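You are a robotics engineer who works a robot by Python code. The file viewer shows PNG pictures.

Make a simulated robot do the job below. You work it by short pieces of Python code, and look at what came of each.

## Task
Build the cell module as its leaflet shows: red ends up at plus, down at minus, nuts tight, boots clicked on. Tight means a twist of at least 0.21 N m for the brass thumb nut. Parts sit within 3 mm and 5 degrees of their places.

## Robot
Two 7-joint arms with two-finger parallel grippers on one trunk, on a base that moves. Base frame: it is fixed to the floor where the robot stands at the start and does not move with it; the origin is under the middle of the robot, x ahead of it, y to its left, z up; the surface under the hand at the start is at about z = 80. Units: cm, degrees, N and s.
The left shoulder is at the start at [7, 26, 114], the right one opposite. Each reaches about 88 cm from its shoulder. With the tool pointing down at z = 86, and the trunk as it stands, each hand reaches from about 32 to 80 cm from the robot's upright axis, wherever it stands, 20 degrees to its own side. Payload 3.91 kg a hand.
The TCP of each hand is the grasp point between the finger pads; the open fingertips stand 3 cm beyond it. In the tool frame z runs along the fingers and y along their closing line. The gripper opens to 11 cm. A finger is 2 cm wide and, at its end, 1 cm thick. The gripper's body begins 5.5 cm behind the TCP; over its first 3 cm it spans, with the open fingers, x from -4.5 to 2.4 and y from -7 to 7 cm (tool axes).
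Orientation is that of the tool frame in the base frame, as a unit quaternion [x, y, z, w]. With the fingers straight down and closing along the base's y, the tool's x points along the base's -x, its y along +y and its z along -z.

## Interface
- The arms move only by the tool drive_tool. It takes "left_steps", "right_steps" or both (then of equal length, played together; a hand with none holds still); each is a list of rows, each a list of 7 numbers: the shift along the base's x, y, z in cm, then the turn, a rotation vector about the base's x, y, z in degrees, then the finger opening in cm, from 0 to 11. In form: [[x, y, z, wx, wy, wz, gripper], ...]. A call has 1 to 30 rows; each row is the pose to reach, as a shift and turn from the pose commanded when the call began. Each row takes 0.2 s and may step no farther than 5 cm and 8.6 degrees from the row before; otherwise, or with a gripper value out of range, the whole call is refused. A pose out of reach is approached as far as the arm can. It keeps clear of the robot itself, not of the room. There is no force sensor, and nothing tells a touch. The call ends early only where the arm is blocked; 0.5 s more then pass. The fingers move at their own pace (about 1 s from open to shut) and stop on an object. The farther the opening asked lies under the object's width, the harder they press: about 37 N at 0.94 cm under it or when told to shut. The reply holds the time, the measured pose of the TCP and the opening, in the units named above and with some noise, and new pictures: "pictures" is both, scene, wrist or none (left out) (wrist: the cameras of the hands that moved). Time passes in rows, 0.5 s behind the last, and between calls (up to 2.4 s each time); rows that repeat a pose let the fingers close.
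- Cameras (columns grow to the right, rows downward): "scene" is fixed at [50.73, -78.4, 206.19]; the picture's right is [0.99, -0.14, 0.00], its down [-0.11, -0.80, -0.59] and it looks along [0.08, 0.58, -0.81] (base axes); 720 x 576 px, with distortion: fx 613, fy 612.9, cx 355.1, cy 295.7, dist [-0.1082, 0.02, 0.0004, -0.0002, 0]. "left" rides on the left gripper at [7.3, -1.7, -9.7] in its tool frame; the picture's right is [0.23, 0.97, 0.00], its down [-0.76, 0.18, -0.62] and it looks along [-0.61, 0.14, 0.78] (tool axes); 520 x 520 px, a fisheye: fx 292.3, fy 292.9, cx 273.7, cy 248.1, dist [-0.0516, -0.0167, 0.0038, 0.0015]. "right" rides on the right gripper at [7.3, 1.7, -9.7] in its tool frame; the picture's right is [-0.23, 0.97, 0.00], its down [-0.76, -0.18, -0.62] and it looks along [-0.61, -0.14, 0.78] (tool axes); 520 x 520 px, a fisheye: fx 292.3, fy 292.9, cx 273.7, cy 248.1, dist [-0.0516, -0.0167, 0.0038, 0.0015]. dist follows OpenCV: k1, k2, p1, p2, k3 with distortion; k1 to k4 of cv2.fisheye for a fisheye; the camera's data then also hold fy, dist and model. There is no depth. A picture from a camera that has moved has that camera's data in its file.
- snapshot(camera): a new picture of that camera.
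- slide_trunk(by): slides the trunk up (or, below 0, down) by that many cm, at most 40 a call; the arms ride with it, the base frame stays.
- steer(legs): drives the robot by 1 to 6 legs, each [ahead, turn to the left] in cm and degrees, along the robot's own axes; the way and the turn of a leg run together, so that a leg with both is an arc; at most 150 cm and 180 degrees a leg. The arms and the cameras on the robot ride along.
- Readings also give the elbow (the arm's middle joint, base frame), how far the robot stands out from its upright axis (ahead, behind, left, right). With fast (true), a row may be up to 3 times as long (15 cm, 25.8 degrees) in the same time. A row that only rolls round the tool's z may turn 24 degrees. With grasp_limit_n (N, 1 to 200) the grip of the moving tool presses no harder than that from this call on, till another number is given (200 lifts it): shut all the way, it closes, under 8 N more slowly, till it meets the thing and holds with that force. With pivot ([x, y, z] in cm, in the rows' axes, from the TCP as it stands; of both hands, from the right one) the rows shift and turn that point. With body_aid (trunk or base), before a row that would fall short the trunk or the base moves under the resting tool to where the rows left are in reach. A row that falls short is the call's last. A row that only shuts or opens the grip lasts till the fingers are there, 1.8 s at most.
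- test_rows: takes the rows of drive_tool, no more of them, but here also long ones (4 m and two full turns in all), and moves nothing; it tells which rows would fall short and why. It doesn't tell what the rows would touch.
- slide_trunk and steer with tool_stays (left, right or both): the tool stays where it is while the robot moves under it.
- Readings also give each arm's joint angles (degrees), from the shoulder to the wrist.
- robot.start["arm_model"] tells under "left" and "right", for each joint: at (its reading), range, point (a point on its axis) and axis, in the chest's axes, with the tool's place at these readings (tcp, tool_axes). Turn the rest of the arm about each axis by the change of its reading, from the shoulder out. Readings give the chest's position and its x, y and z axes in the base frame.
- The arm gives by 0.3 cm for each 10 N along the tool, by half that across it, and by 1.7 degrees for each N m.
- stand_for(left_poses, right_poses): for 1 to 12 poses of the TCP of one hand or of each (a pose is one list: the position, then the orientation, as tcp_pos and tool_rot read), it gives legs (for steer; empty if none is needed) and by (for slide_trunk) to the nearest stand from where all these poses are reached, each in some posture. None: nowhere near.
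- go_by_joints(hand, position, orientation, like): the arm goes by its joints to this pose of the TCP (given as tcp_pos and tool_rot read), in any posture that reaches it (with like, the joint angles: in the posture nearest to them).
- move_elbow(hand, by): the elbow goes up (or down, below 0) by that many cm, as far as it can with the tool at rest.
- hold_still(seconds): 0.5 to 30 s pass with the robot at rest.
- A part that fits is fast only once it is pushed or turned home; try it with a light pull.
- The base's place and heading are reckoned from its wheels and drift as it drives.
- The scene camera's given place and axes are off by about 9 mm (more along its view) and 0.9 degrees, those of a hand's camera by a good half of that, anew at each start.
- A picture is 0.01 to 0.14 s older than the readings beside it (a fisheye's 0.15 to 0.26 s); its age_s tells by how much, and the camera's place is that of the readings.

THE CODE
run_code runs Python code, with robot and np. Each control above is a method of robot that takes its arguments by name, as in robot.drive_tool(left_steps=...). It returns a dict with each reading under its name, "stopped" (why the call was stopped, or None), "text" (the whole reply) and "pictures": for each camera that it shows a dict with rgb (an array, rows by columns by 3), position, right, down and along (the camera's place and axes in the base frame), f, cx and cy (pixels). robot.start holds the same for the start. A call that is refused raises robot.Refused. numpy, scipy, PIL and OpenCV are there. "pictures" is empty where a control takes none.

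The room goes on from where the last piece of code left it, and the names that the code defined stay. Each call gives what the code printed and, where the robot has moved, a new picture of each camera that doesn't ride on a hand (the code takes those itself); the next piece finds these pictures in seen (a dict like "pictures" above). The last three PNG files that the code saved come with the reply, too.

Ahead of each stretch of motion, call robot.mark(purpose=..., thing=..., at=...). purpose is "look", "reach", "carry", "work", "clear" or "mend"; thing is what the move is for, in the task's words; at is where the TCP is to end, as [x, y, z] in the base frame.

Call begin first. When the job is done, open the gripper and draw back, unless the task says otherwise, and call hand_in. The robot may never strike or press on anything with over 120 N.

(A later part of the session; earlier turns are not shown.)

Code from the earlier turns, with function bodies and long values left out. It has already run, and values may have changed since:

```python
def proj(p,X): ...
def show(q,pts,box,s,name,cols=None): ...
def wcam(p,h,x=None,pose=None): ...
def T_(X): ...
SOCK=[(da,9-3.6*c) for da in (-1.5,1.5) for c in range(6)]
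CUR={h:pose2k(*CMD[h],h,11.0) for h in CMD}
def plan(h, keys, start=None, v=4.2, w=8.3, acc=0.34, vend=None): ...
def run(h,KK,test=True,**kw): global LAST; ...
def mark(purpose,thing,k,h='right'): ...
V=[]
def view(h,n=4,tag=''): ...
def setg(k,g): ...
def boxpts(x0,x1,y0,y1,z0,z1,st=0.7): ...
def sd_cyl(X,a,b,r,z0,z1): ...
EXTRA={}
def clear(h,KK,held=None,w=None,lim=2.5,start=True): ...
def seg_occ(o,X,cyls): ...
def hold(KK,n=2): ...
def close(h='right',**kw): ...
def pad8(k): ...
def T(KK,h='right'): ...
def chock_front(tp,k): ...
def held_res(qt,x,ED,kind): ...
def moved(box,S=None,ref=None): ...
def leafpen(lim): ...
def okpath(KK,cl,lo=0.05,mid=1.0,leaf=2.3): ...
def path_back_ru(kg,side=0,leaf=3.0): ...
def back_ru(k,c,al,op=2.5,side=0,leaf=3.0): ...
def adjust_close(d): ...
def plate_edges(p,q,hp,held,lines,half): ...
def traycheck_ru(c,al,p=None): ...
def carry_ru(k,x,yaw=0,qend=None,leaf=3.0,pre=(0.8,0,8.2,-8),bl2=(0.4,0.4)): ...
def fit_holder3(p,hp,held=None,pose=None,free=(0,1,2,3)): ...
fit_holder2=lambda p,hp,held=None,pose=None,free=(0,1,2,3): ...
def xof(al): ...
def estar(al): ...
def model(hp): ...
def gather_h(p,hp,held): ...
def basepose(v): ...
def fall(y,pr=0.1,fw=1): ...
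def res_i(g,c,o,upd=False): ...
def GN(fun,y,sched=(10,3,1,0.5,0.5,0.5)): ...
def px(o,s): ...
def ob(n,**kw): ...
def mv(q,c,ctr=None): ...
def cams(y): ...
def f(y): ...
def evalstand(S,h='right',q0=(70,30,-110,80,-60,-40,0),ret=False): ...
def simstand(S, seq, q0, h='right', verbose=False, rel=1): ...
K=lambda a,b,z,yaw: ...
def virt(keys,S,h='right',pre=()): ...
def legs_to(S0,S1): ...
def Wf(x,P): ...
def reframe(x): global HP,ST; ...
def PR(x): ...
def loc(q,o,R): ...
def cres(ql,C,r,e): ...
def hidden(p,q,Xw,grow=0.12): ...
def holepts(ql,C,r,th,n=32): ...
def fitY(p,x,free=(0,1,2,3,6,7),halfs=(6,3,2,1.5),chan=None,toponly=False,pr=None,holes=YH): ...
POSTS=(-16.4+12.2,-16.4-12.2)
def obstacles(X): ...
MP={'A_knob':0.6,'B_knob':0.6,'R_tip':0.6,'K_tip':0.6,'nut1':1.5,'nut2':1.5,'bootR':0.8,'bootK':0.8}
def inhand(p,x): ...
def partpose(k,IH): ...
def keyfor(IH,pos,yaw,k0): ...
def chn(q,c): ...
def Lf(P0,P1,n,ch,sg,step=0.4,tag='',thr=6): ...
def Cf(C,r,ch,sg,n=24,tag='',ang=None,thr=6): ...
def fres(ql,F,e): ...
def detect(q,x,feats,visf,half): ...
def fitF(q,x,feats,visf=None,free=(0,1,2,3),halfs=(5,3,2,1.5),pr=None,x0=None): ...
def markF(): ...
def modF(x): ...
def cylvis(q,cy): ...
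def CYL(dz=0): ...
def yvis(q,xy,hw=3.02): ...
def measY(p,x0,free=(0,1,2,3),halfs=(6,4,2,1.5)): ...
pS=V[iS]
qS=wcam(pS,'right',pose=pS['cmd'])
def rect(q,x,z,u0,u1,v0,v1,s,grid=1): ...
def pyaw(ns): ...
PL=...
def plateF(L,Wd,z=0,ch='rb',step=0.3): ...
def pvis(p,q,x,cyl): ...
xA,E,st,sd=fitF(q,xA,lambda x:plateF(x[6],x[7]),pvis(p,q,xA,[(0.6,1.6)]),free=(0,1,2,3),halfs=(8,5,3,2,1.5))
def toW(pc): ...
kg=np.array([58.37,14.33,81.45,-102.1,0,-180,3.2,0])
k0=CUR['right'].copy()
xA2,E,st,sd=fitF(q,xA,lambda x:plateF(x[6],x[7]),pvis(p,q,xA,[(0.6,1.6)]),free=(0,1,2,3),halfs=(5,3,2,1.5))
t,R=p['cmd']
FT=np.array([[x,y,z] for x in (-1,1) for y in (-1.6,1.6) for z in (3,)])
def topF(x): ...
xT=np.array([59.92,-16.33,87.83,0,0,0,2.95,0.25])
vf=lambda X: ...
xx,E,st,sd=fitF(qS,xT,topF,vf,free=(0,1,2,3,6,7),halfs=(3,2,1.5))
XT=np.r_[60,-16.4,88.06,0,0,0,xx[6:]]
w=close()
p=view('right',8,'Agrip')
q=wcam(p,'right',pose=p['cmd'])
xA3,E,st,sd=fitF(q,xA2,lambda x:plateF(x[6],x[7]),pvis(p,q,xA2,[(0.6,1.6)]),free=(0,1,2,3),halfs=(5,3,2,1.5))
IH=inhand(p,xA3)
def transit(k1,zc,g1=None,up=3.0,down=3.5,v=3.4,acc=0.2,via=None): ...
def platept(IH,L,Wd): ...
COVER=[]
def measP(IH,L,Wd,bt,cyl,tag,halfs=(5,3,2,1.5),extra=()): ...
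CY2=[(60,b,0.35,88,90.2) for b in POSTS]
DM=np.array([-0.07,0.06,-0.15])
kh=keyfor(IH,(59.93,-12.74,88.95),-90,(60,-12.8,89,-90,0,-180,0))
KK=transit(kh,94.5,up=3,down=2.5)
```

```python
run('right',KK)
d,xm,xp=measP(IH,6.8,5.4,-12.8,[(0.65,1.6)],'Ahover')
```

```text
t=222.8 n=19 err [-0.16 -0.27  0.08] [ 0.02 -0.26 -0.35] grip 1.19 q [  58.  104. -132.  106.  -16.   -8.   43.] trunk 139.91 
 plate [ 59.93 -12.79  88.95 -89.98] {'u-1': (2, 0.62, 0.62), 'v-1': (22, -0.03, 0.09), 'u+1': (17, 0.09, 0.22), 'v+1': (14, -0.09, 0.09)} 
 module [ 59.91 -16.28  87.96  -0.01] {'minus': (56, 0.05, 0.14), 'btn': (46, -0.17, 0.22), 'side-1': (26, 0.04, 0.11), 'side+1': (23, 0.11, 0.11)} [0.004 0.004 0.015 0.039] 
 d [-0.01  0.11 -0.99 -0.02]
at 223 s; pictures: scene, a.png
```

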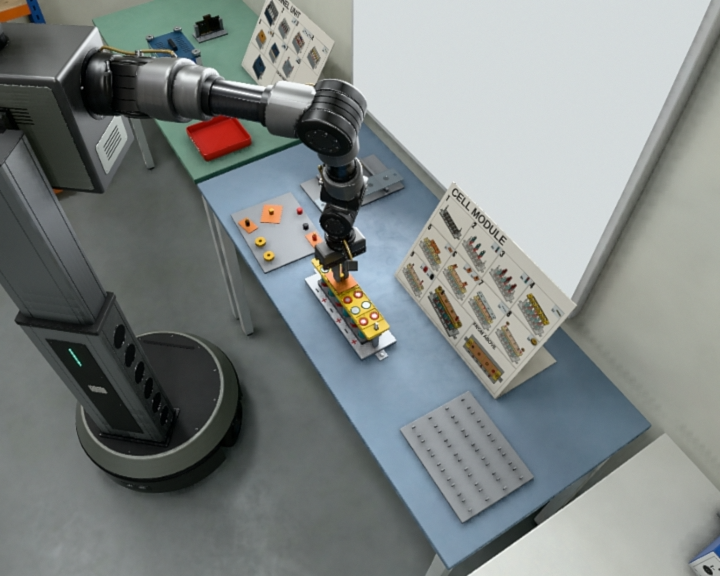

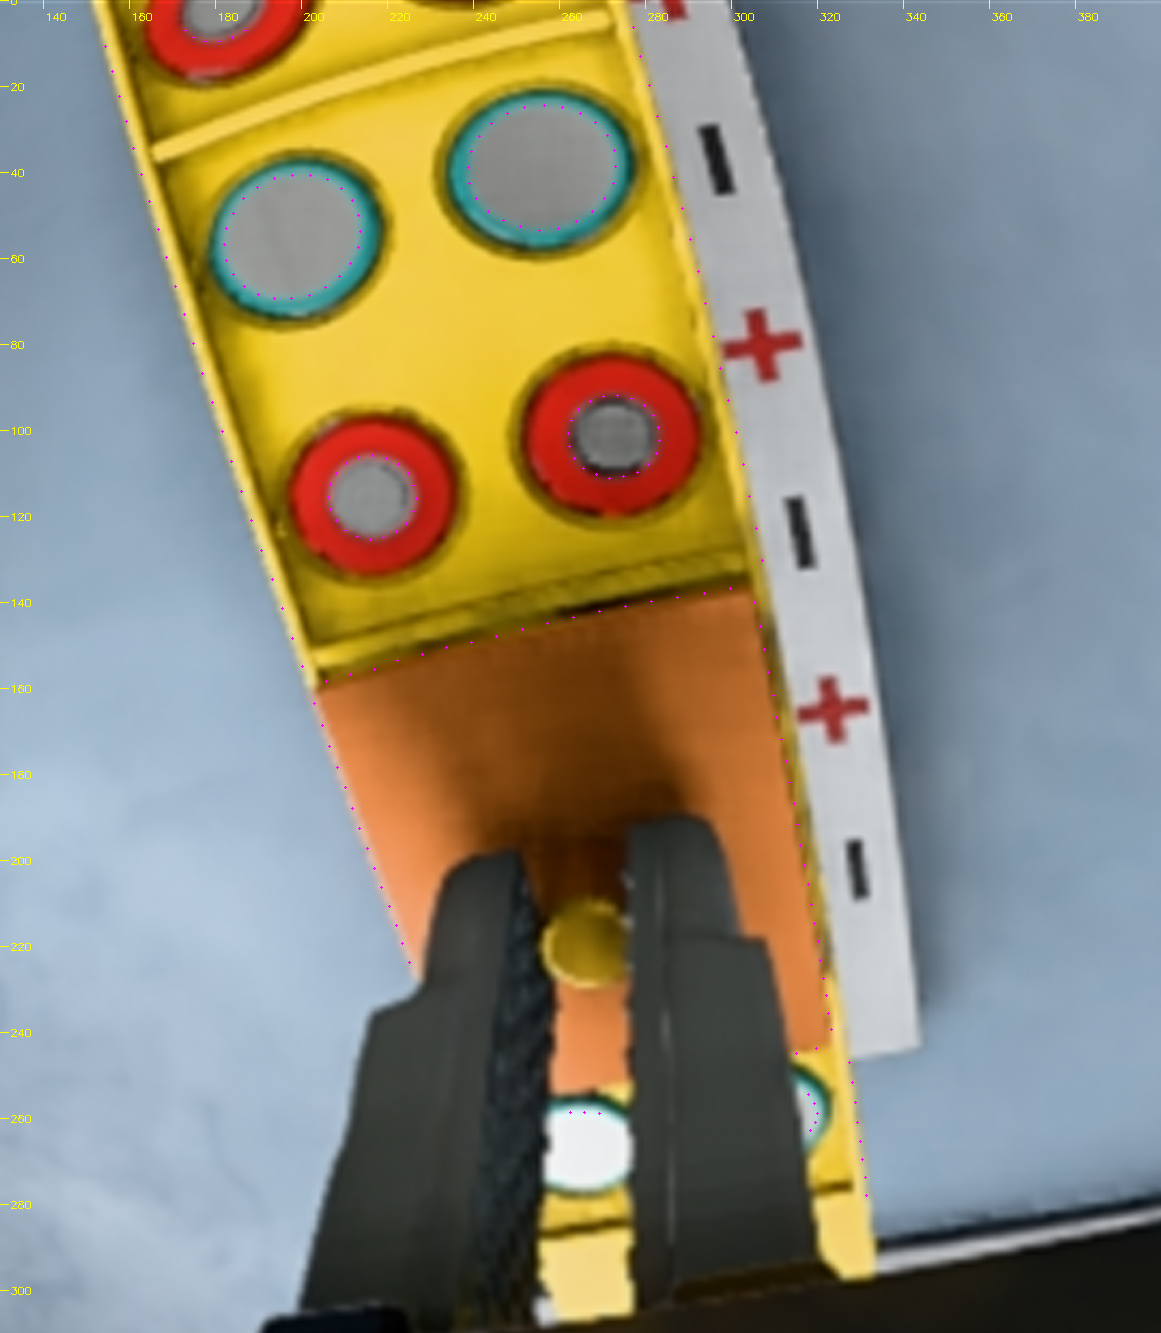

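```python
def setdown(d,press=0.1):
    k1=CUR['right']+np.r_[d[0],d[1],0,d[3],0,0,0,0]; dz=d[2]+0.2-press
    run('right',np.array([k1+[0,0,dz*s,0,0,0,0,0] for s in (0.05,0.25,0.5,0.8,1,1,1)]))
setdown([-0.01,0.07,-0.99,0])
d,xm,xp=measP(IH,6.8,5.4,-12.8,[(0.65,1.6)],'Aseat',halfs=(3,2,1.5))
```

```text
t=224.4 n=7 err [-0.22 -0.28  0.25] [-0.04 -0.16 -0.35] grip 1.19 q [  49.  101. -128.  105.  -11.   -8.   45.] trunk 139.93 
 plate [ 59.92 -12.64  88.06 -90.03] {'u-1': (3, -0.28, 0.28), 'v-1': (22, -0.09, 0.13), 'u+1': (5, 0.01, 0.02), 'v+1': (13, -0.28, 0.28)} 
 module [ 59.89 -16.25  87.86  -0.01] {'minus': (56, 0.09, 0.15), 'btn': (40, -0.17, 0.18), 'side-1': (42, 0.04, 0.11), 'side+1': (34, 0.03, 0.04)} [0.003 0.004 0.012 0.031] 
 d [-0.03 -0.   -0.2   0.02]
at 224 s; pictures: scene, a.png
```

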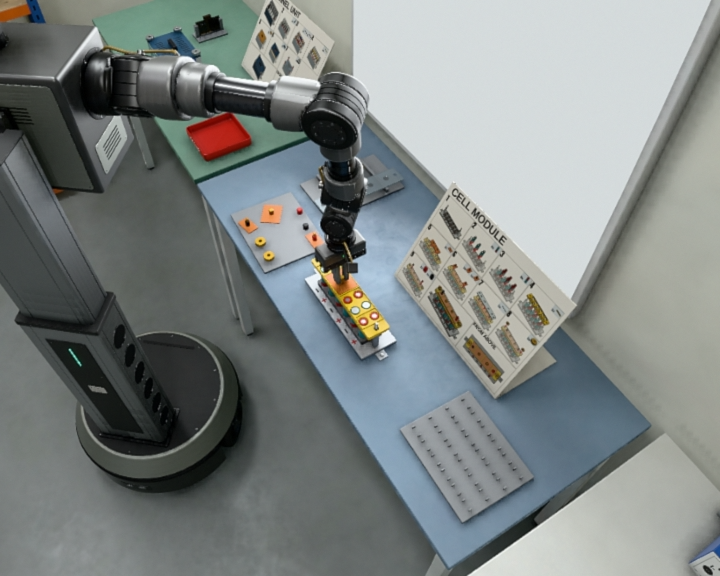

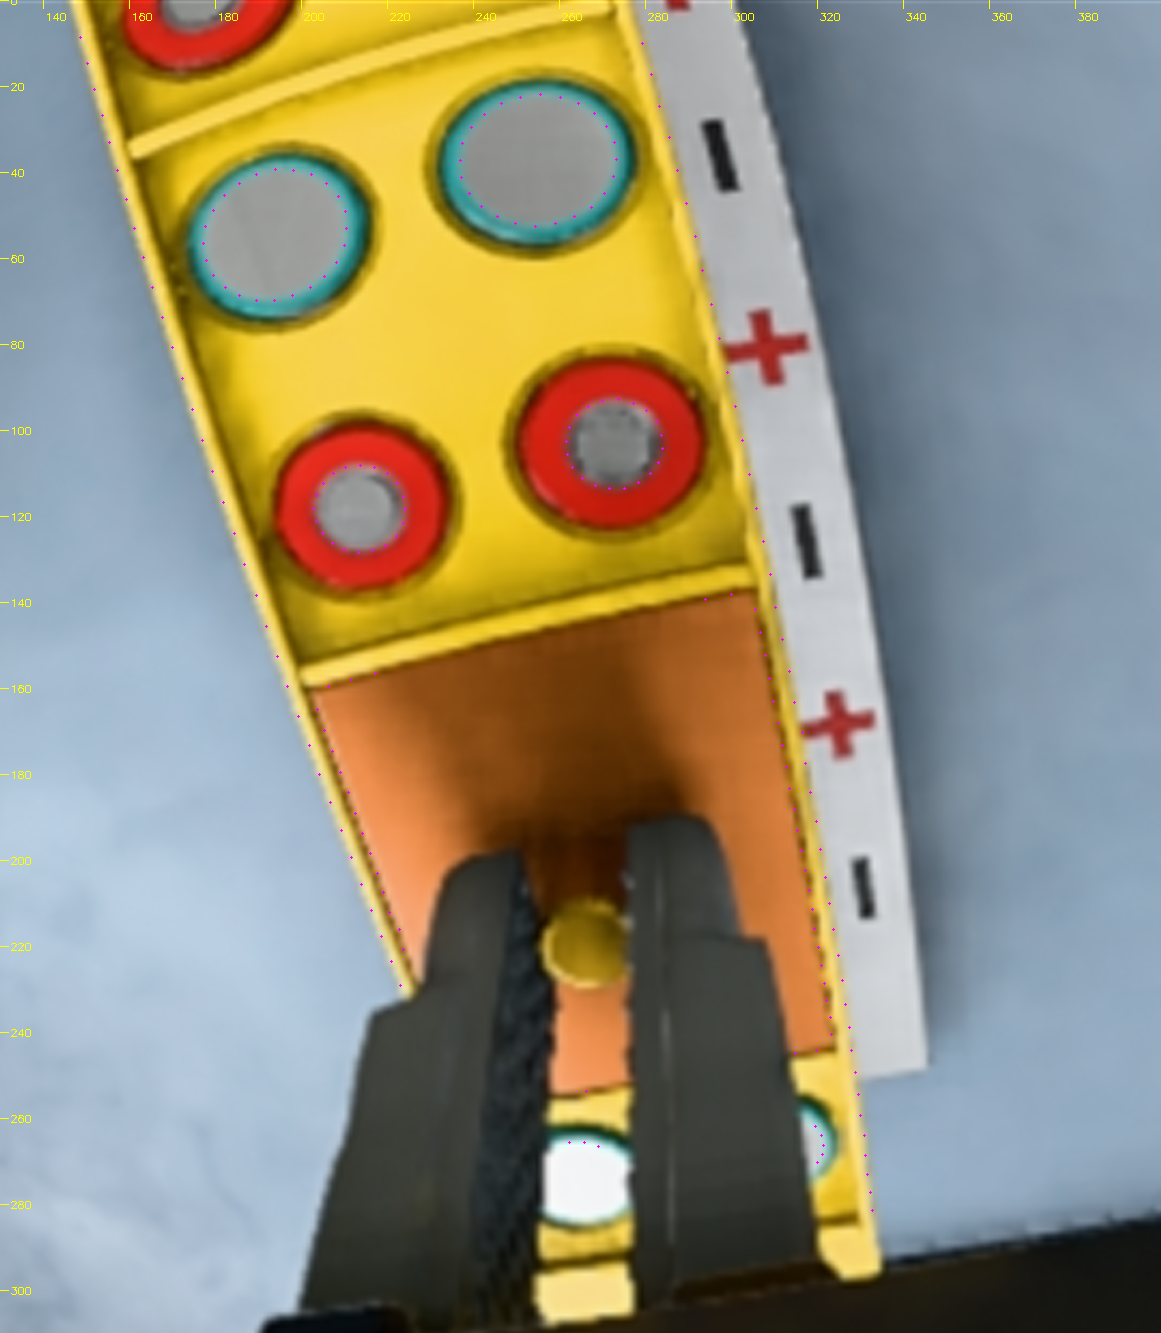

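```python
COVER.append((-16.4,-9.2)); CY2.append((60,-12.8,0.7,88,89.9)); EXTRA['knobs']=lambda X:np.minimum.reduce([sd_cyl(X,a,b,r,z0,z1) for a,b,r,z0,z1 in CY2[2:]])
def release(thing,op):
    k0=setg(CUR['right'],op); mark('clear',thing,k0+[0,0,5,0,0,0,0,0]); run('right',k0[None],test=False)
def preP(n,thing,L,Wd,cyl,zh,flip=0,op=3.0,zc=94):
    c,yw=PL[n]; kg=np.array([c[0]-0.15,c[1]+0.2,zh,yw+flip,0,-180,op,0]); mark('reach',thing,np.r_[kg[:2],81.4,kg[3:]])
    KK=transit(kg,zc,up=2.5,down=2.0); print(len(KK),clear('right',KK,w=op,lim=2)); run('right',KK)
    p=view('right',8,n+'pre'); q=wcam(p,'right',pose=p['cmd']); x=np.array([kg[0],kg[1],80.85,yw+flip,0,0,L,Wd])
    x,E,st,sd=fitF(q,x,lambda x:plateF(x[6],x[7]),pvis(p,q,x,cyl),free=(0,1,2,3),halfs=(8,5,3,2,1.5)); print(x.round(2),st,sd.round(2)); show(q,E,(130,80,400,310),4.3,'a.png'); return x
release('link plate',2.6)
xB=preP('B','link plate',6.8,5.4,[(0.65,1.6)],83.4)
```

```text
t=225.1 n=1 err [-0.21 -0.43  0.2 ] [-0.04 -0.16 -0.35] grip 2.58 q [  49.  101. -128.  105.  -11.   -8.   45.] trunk 139.93 
21 {('finger', 'cells'): (0.42, 0.0), ('finger', 'yellow'): (0.42, 0.0), ('finger', 'knobs'): (0.71, 1.0), ('finger', 'parts'): (1.11, 19.0)}
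t=229.6 n=21 err [-0.17 -0.3   0.24] [-0.08 -0.14 -0.39] grip 3.03 q [ 51.  60. -97. 108. -55. -30. 124.] trunk 139.55 
[  58.37   22.93   80.75 -124.93    0.      0.      6.8     5.4 ] {'u-1': (11, 0.21, 0.21), 'v-1': (11, -0.13, 0.13), 'u+1': (17, 0.07, 0.07), 'v+1': (12, -0.18, 0.18)} [0.01 0.01 0.03 0.19]
at 230 s; pictures: scene, a.png
```

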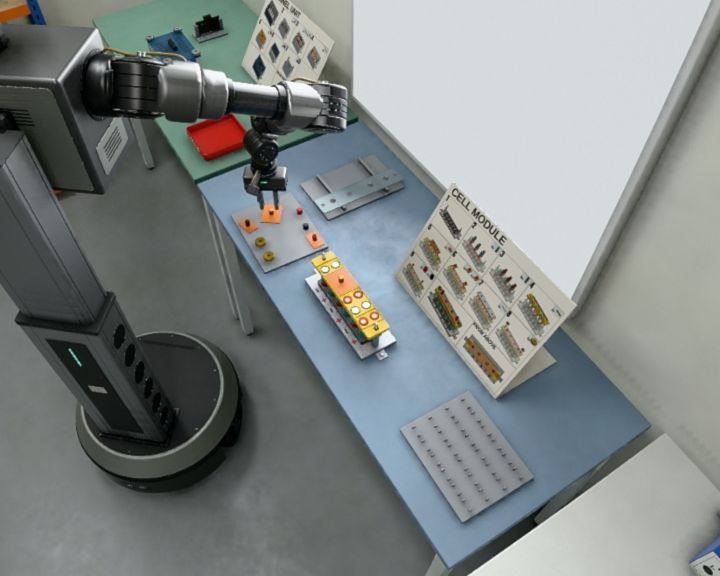

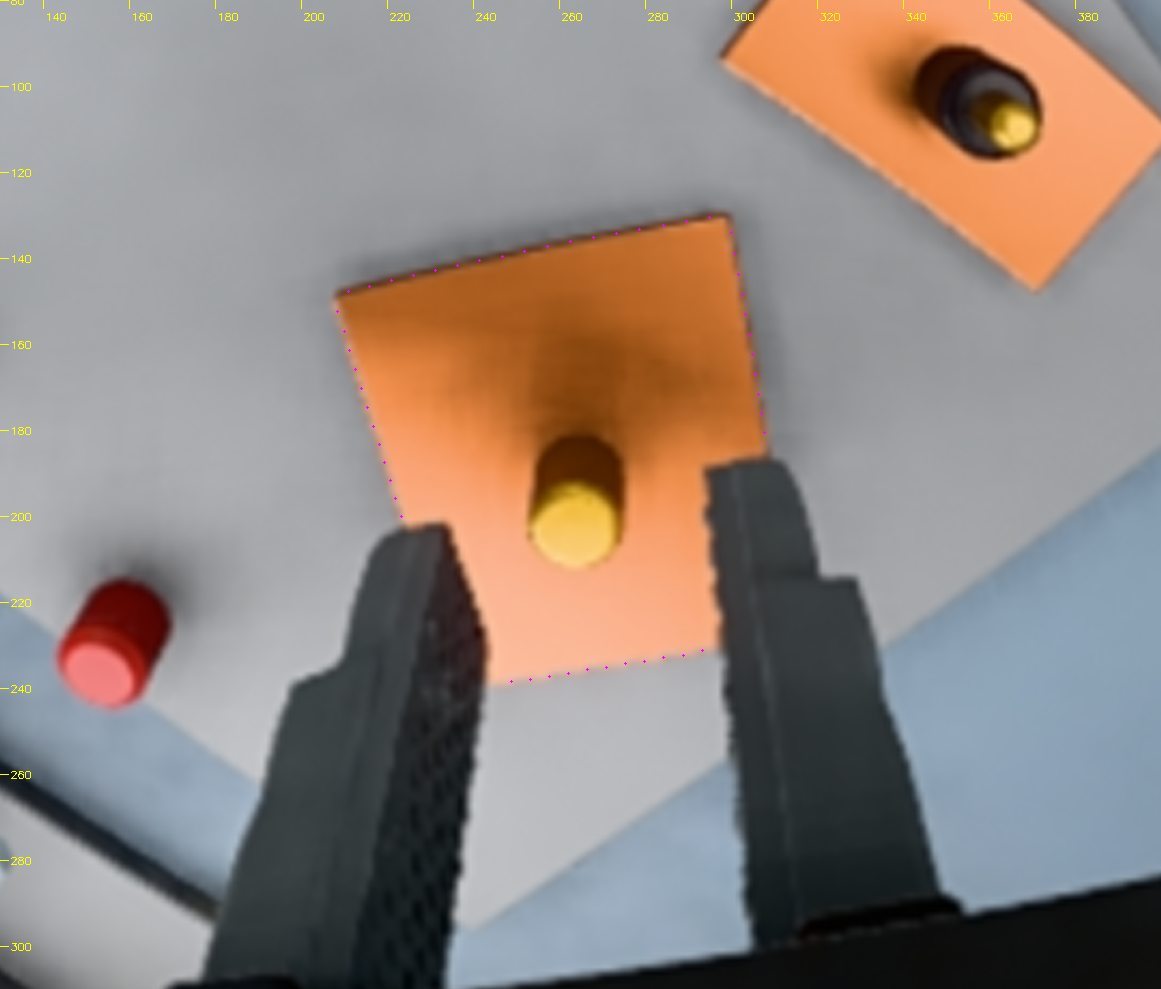

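```python
def grabP(x,cyl,wlo,whi,dz=0.6,**kw):
    k0=CUR['right'].copy(); kg=k0.copy(); kg[:4]=[x[0],x[1],x[2]+dz,x[3]]; D=kg-k0; Dz=np.zeros(8); Dz[2]=D[2]; D[2]=0
    KK=np.array([k0+D*s+Dz*t for s,t in ((0.6,0.12),(1,0.4),(1,0.72),(1,0.93),(1,1),(1,1))]+[setg(kg,0)]); r=run('right',KK,**kw); w=r['right_grip_width']
    p=view('right',8,'grip'); q=wcam(p,'right',pose=p['cmd'])
    x2,E,st,sd=fitF(q,x,lambda x:plateF(x[6],x[7]),pvis(p,q,x,cyl),free=(0,1,2,3),halfs=(4,3,2,1.5)); IH=inhand(p,x2); print(x2.round(2),st,sd.round(2),IH[0].round(2)); show(q,E,(130,80,400,310),4.3,'b.png')
    assert wlo<w<whi,w
    return IH
IH=grabP(xB,[(0.65,1.6)],1.05,1.35); del MP['B_knob']
kh=keyfor(IH,(59.91,-19.89,88.95),-90,(60,-20,89,-90,0,-180,0)); mark('carry','link plate',kh-[0,0,0.9,0,0,0,0,0])
KK=transit(kh,94,up=3,down=2.0); cl=clear('right',KK,platept(IH,6.8,5.4),w=1.3,lim=2.5); print(len(KK),cl); assert all(v[0]>2 for k,v in cl.items() if 3<v[1]<len(KK)-7)
run('right',KK); DM=np.array([-0.09,0.11,-0.1])
d,xm,xp=measP(IH,6.8,5.4,-20,[(0.65,1.6)],'Bhover')
```

```text
t=231.5 n=7 err [-0.21 -0.33  0.2 ] [-0.36  0.02 -0.18] grip 1.18 q [ 49.  58. -97. 104. -51. -30. 122.] trunk 139.55 
[  58.36   22.91   80.74 -125.28    0.      0.      6.8     5.4 ] {'u-1': (3, 0.27, 0.27), 'v-1': (22, -0.03, 0.07), 'u+1': (17, 0.0, 0.04), 'v+1': (13, -0.07, 0.13)} [0.01 0.01 0.02 0.12] [ 0.02 -0.    3.61]
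23 {('finger', 'table'): (1.35, 0.0), ('finger', 'mat'): (0.4, 0.0), ('held', 'table'): (0.54, 0.0), ('held', 'mat'): (-0.41, 0.0), ('held', 'cells'): (0.45, 21.0), ('held', 'yellow'): (0.45, 21.0), ('finger', 'cells'): (1.26, 21.0), ('finger', 'yellow'): (1.26, 21.0)}
t=236.2 n=23 err [-0.22 -0.33  0.14] [ 0.12 -0.19 -0.54] grip 1.18 q [  44.  102. -133.   97.   -1.    2.   42.] trunk 139.58 
 plate [ 59.91 -19.93  88.95 -90.07] {'v-1': (22, -0.07, 0.09), 'u+1': (17, 0.01, 0.16), 'v+1': (14, -0.13, 0.14)} 
 module [ 59.77 -16.34  88.08   0.24] {'btn': (40, -0.11, 0.13), 'side-1': (36, -0.01, 0.09), 'side+1': (9, -0.04, 0.07)} [0.007 0.007 0.022 0.056] 
 d [-0.13 -0.   -0.87  0.31]
at 236 s; pictures: scene, b.png, a.png
```

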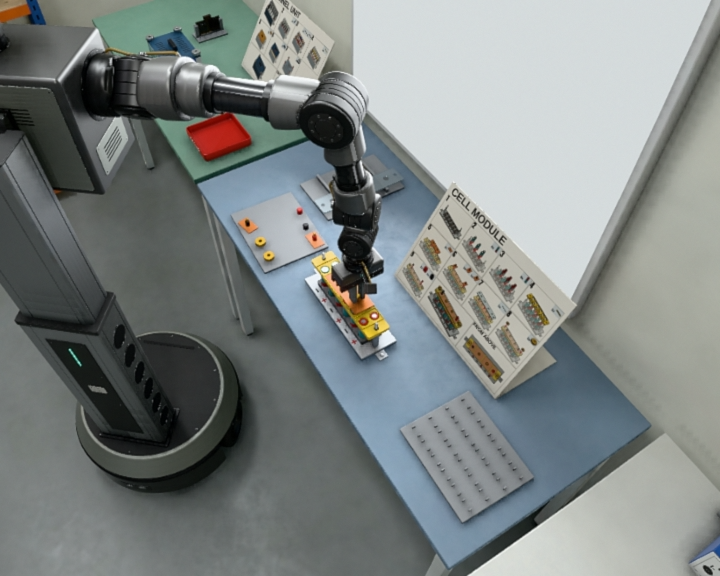

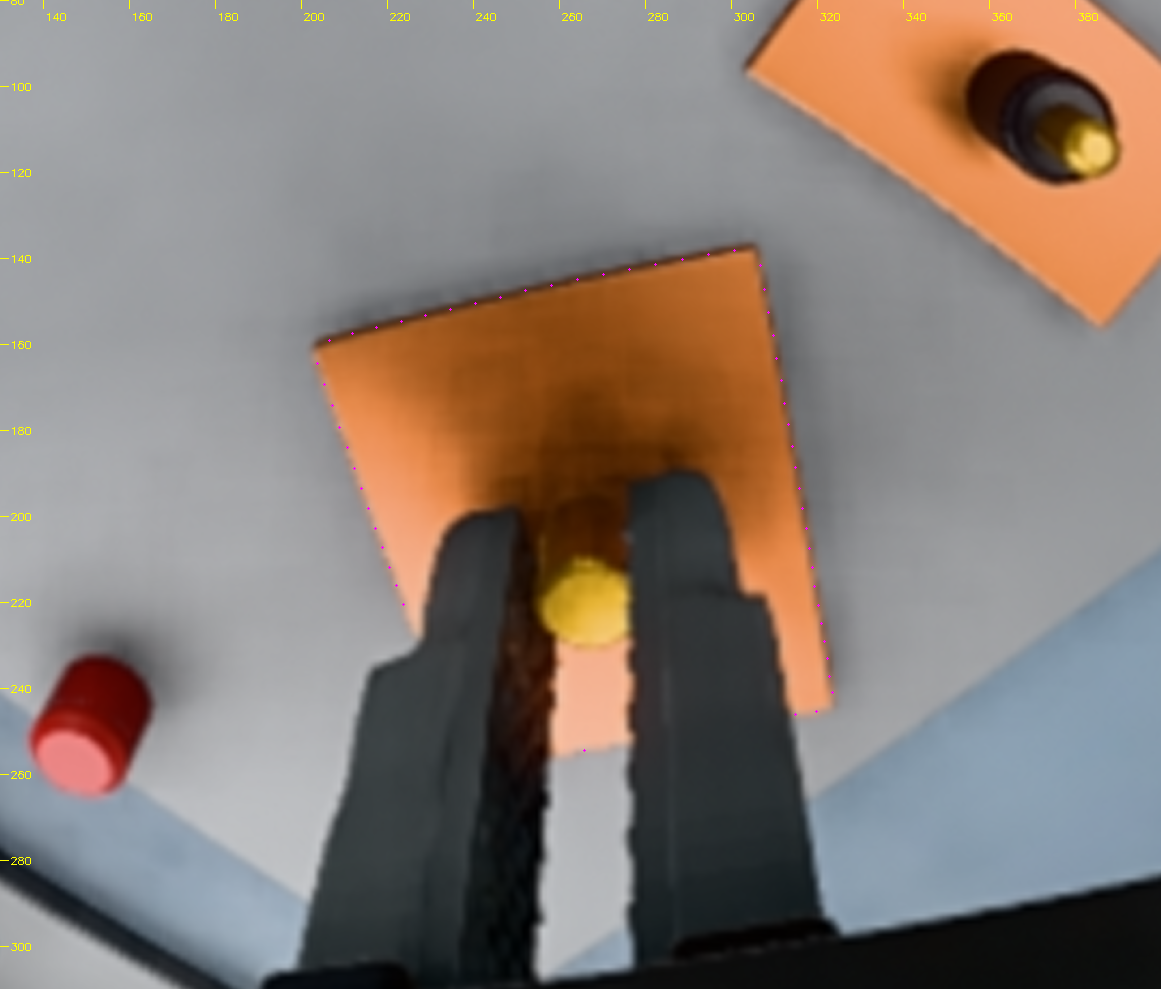

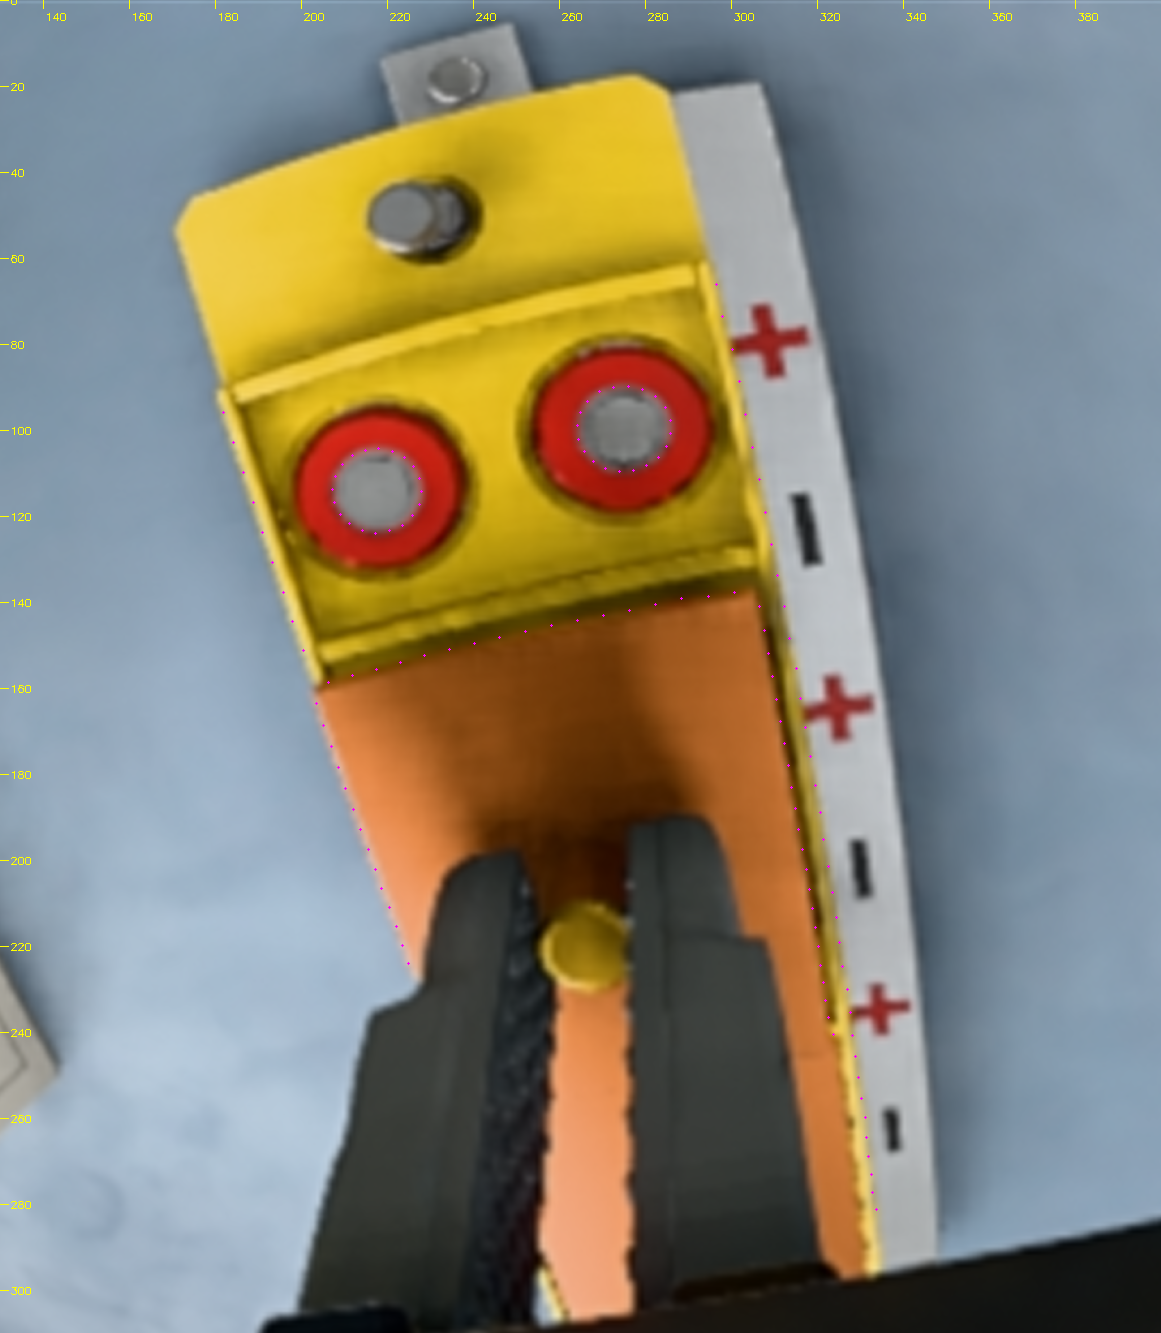

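```python
setdown([-0.13,-0.035,-0.9,0.27])
DM=np.array([-0.23,0.07,-0.1]); d,xm,xp=measP(IH,6.8,5.4,-20,[(0.65,1.6)],'Bseat',halfs=(3,2,1.5))
```

```text
t=237.7 n=7 err [-0.26 -0.25  0.17] [-0.1  -0.06 -0.34] grip 1.18 q [  37.   99. -131.   95.    4.    2.   44.] trunk 140.1 
 plate [ 59.78 -19.9   88.15 -89.87] {'u-1': (4, -0.43, 0.43), 'v-1': (22, -0.13, 0.13), 'u+1': (5, -0.33, 0.33), 'v+1': (13, -0.33, 0.33)} 
 module [ 59.76 -16.32  87.97   0.13] {'btn': (40, -0.13, 0.32), 'side-1': (35, 0.07, 0.09), 'side+1': (20, -0.16, 0.16)} [0.006 0.008 0.021 0.061] 
 d [-0.01 -0.02 -0.18 -0.  ]
at 238 s; pictures: scene, a.png
```

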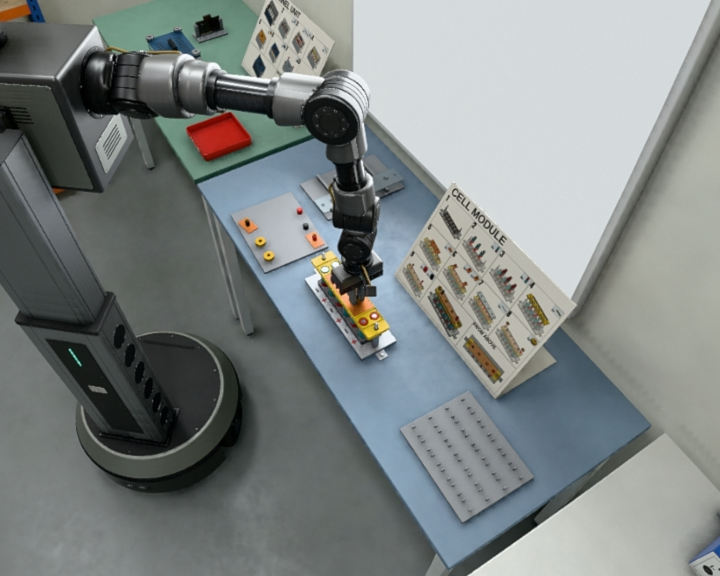

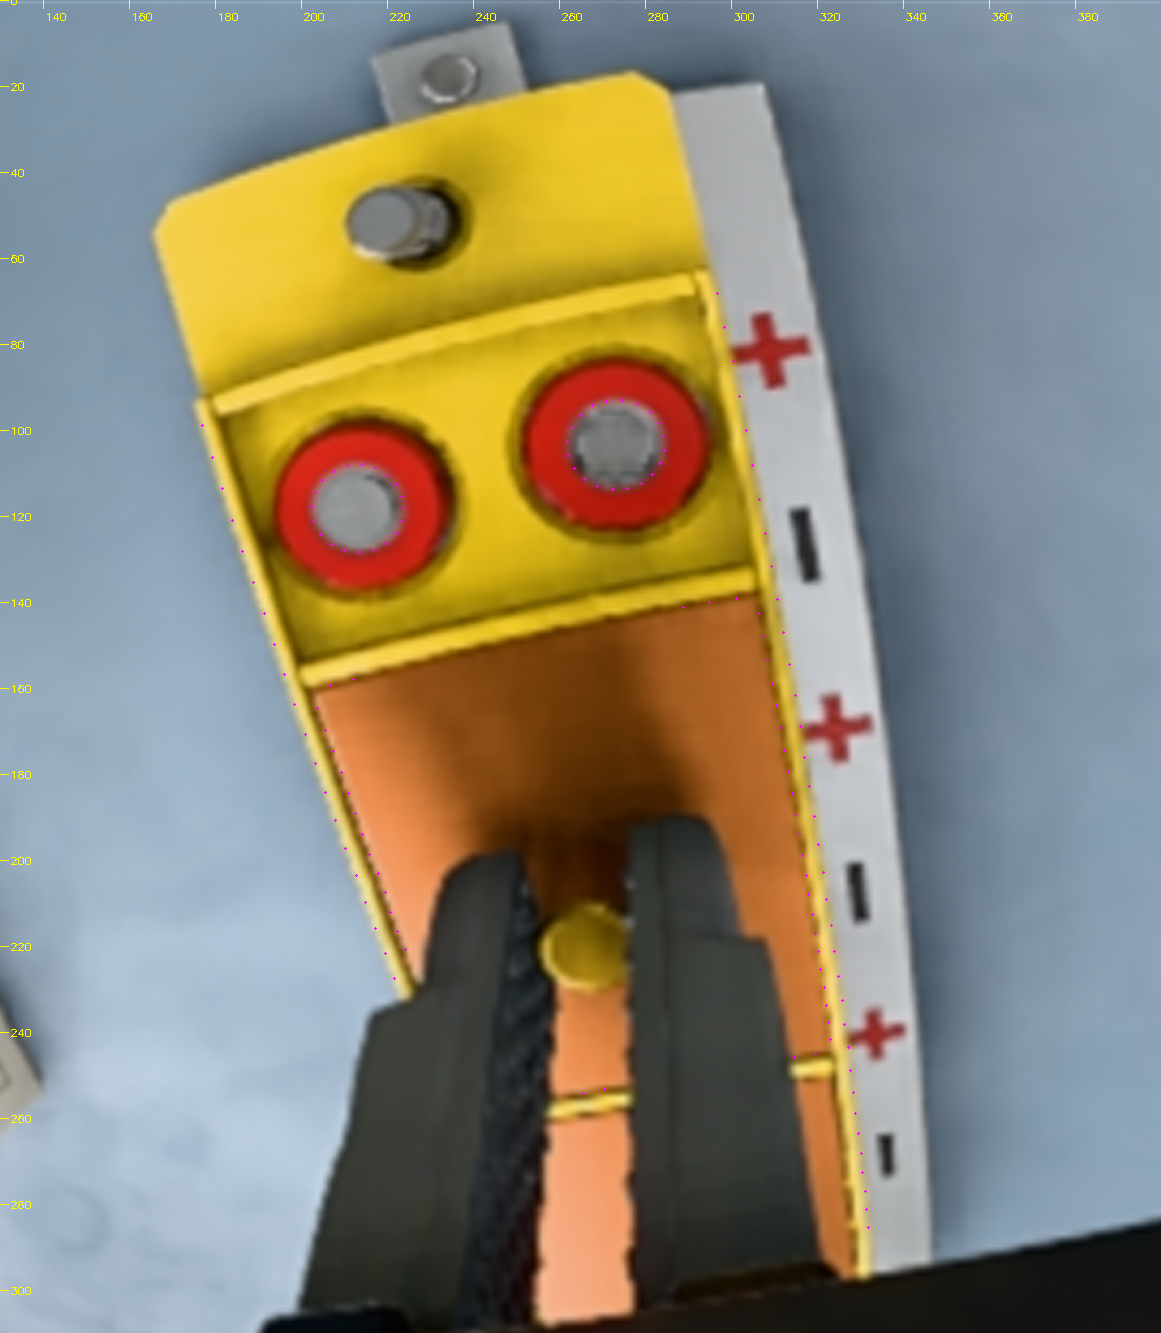

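```python
pB=V[-1]; qB=wcam(pB,'right',pose=pB['cmd']); xmB=xm.copy()
def endF(x):
    F=[Lf([-2.3,s*x[6],0],[2.3,s*x[6],0],[0,s,0],'gb',-1,0.3,'end',12) for s in (-1,1)]
    F+=[Lf([s*x[7],t*11.2,0],[s*x[7],t*13.2,0],[s,0,0],'gb',-1,0.3,'endside',12) for s in (-1,1) for t in (-1,1)]
    return F
xe,E,st,sd=fitF(qB,np.r_[xmB[:6],13.8,2.95],endF,lambda X:~hidden(pB,qB,X),free=(6,7),halfs=(4,2,1.5)); print(xe[6:].round(2),st); ENDF=endF(xe)
def postF(x): return [Cf([x[6],x[7],x[8]],x[9],None,0,20,'post',thr=4)]
xq,E2,st,sd=fitF(qB,np.r_[xmB[:6],0,-12.2,2.07,0.33],postF,None,free=(6,7,9),halfs=(3,2,1.5)); print(xq[6:].round(2),st)
show(qB,E+E2,(150,0,330,120),7,'b.png')
COVER.append((-23.6,-16.4)); CY2.append((60,-20,0.7,88,89.9))
release('link plate',2.6)
PL['K']=(PL['K'][0]+[0.1,-0.1],PL['K'][1]); STUD=[(0.65,1.6),(0.3,2.55)]
xK=preP('K','terminal plate with the black stud',3.2,5.4,STUD,84.3,flip=90)
```

```text
[13.8   2.91] {'endside': (14, -0.17, 0.25)}
[  0.03 -12.21   2.07   0.32] {'post': (19, -0.0, 0.11)}
t=238.5 n=1 err [-0.14 -0.27  0.08] [-0.1  -0.06 -0.34] grip 2.59 q [  37.   99. -131.   95.    4.    2.   44.] trunk 140.09 
22 {('finger', 'cells'): (0.46, 0.0), ('finger', 'yellow'): (0.46, 0.0), ('finger', 'knobs'): (0.58, 1.0), ('finger', 'parts'): (1.22, 22.0)}
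t=243.0 n=22 err [-0.28 -0.3   0.18] [ 0.1  -0.13 -0.27] grip 3.0 q [ 44.  57. -94. 118. -60. -41.   1.] trunk 140.13 
[50.74 22.6  80.73 10.37  0.    0.    3.2   5.4 ] {'u-1': (6, 0.41, 0.41), 'v-1': (8, -0.07, 0.07), 'u+1': (17, 0.1, 0.11), 'v+1': (8, -0.08, 0.08)} [0.02 0.01 0.04 0.24]
at 243 s; pictures: scene, b.png, a.png
```

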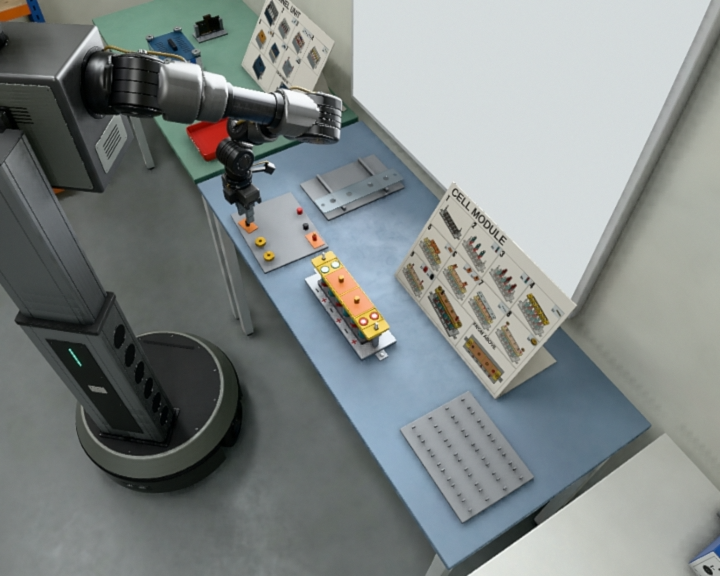

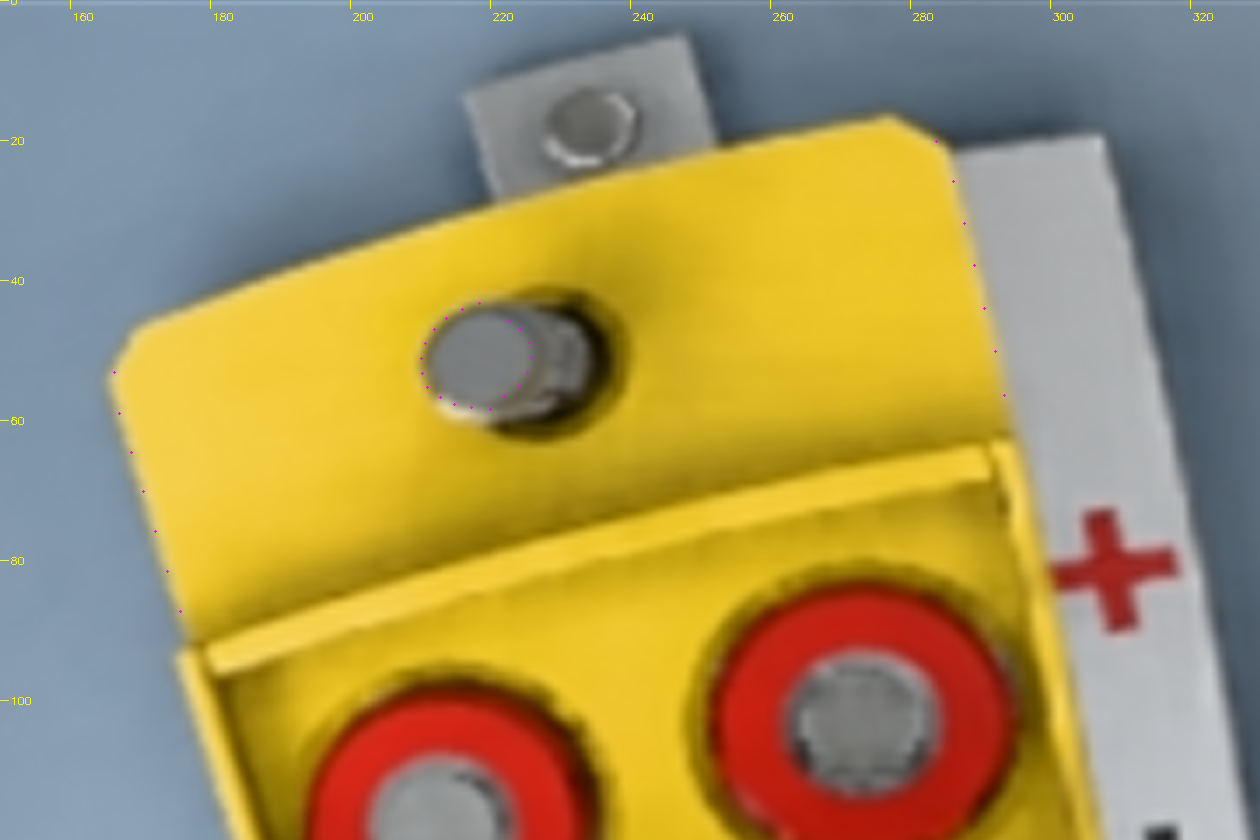

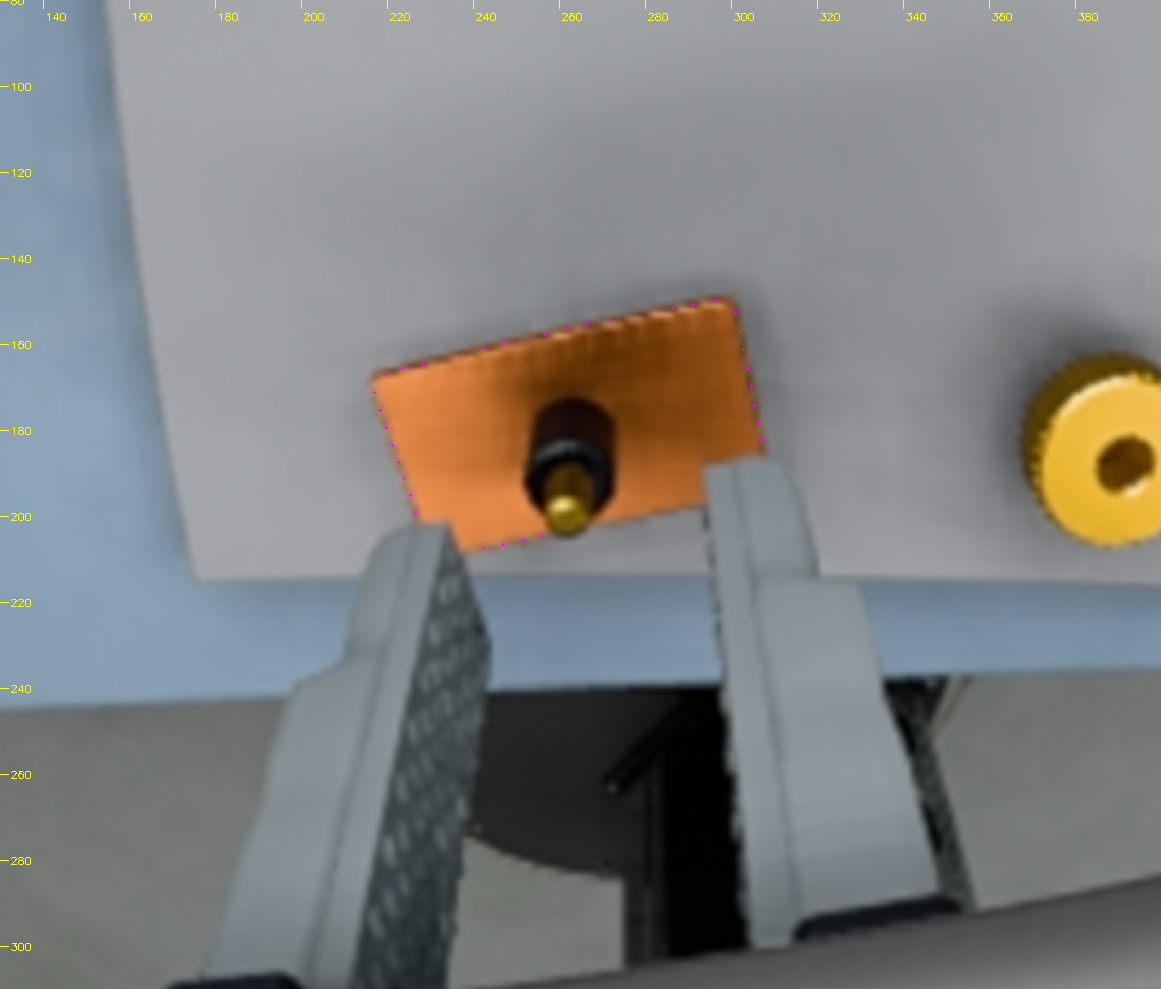

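```python
xe,E,st,sd=fitF(qB,np.r_[xmB[:6],13.5,2.91],endF,lambda X:~hidden(pB,qB,X),free=(6,7),halfs=(4,2,1.5)); print(xe[6:].round(2),st); ENDF=endF(xe)
RIBF=[Lf([-2.4,c+s*0.125,0.33],[2.4,c+s*0.125,0.33],[0,s,0],'G',-1,0.25,'rib%g%+d'%(c,s),10) for c in (0,) for s in (-1,1)]
POSTF=[Cf([0.0,s*12.21,2.07],0.32,None,0,20,'post',thr=4) for s in (-1,1)]
IH=grabP(xK,STUD,1.0,1.4); del MP['K_tip']
kh=keyfor(IH,(59.93,-7.3,89.0),-90,(60,-7.4,89,-90,0,-180,0)); mark('carry','terminal plate with the black stud',kh-[0,0,0.9,0,0,0,0,0])
KK=transit(kh,94.5,up=3,down=3.2); cl=clear('right',KK,platept(IH,3.2,5.4),w=1.3,lim=2.5); print(len(KK),cl,T(KK))
```

```text
[13.45  2.91] {'end': (16, 0.03, 0.09), 'endside': (14, -0.17, 0.25)}
t=245.0 n=7 err [-0.31 -0.19  0.14] [ 0.    0.   -0.51] grip 1.18 q [ 41.  55. -94. 112. -54. -41.  -5.] trunk 140.13 
[50.81 22.63 80.77 10.46  0.    0.    3.2   5.4 ] {'u-1': (2, 0.55, 0.55), 'v-1': (10, -0.02, 0.09), 'u+1': (17, 0.01, 0.13), 'v+1': (7, -0.04, 0.04)} [0.02 0.01 0.03 0.23] [ 0.07 -0.01  3.56]
22 {('finger', 'table'): (1.33, 0.0), ('finger', 'mat'): (0.38, 0.0), ('held', 'table'): (0.57, 0.0), ('held', 'mat'): (-0.38, 0.0), ('held', 'post'): (1.2, 18.0), ('finger', 'post'): (1.81, 22.0), ('held', 'cells'): (0.5, 20.0), ('held', 'yellow'): (0.5, 20.0), ('finger', 'cells'): (1.26, 20.0), ('finger', 'yellow'): (1.26, 20.0)} every row is in reach
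at 245 s; pictures: scene, b.png
```

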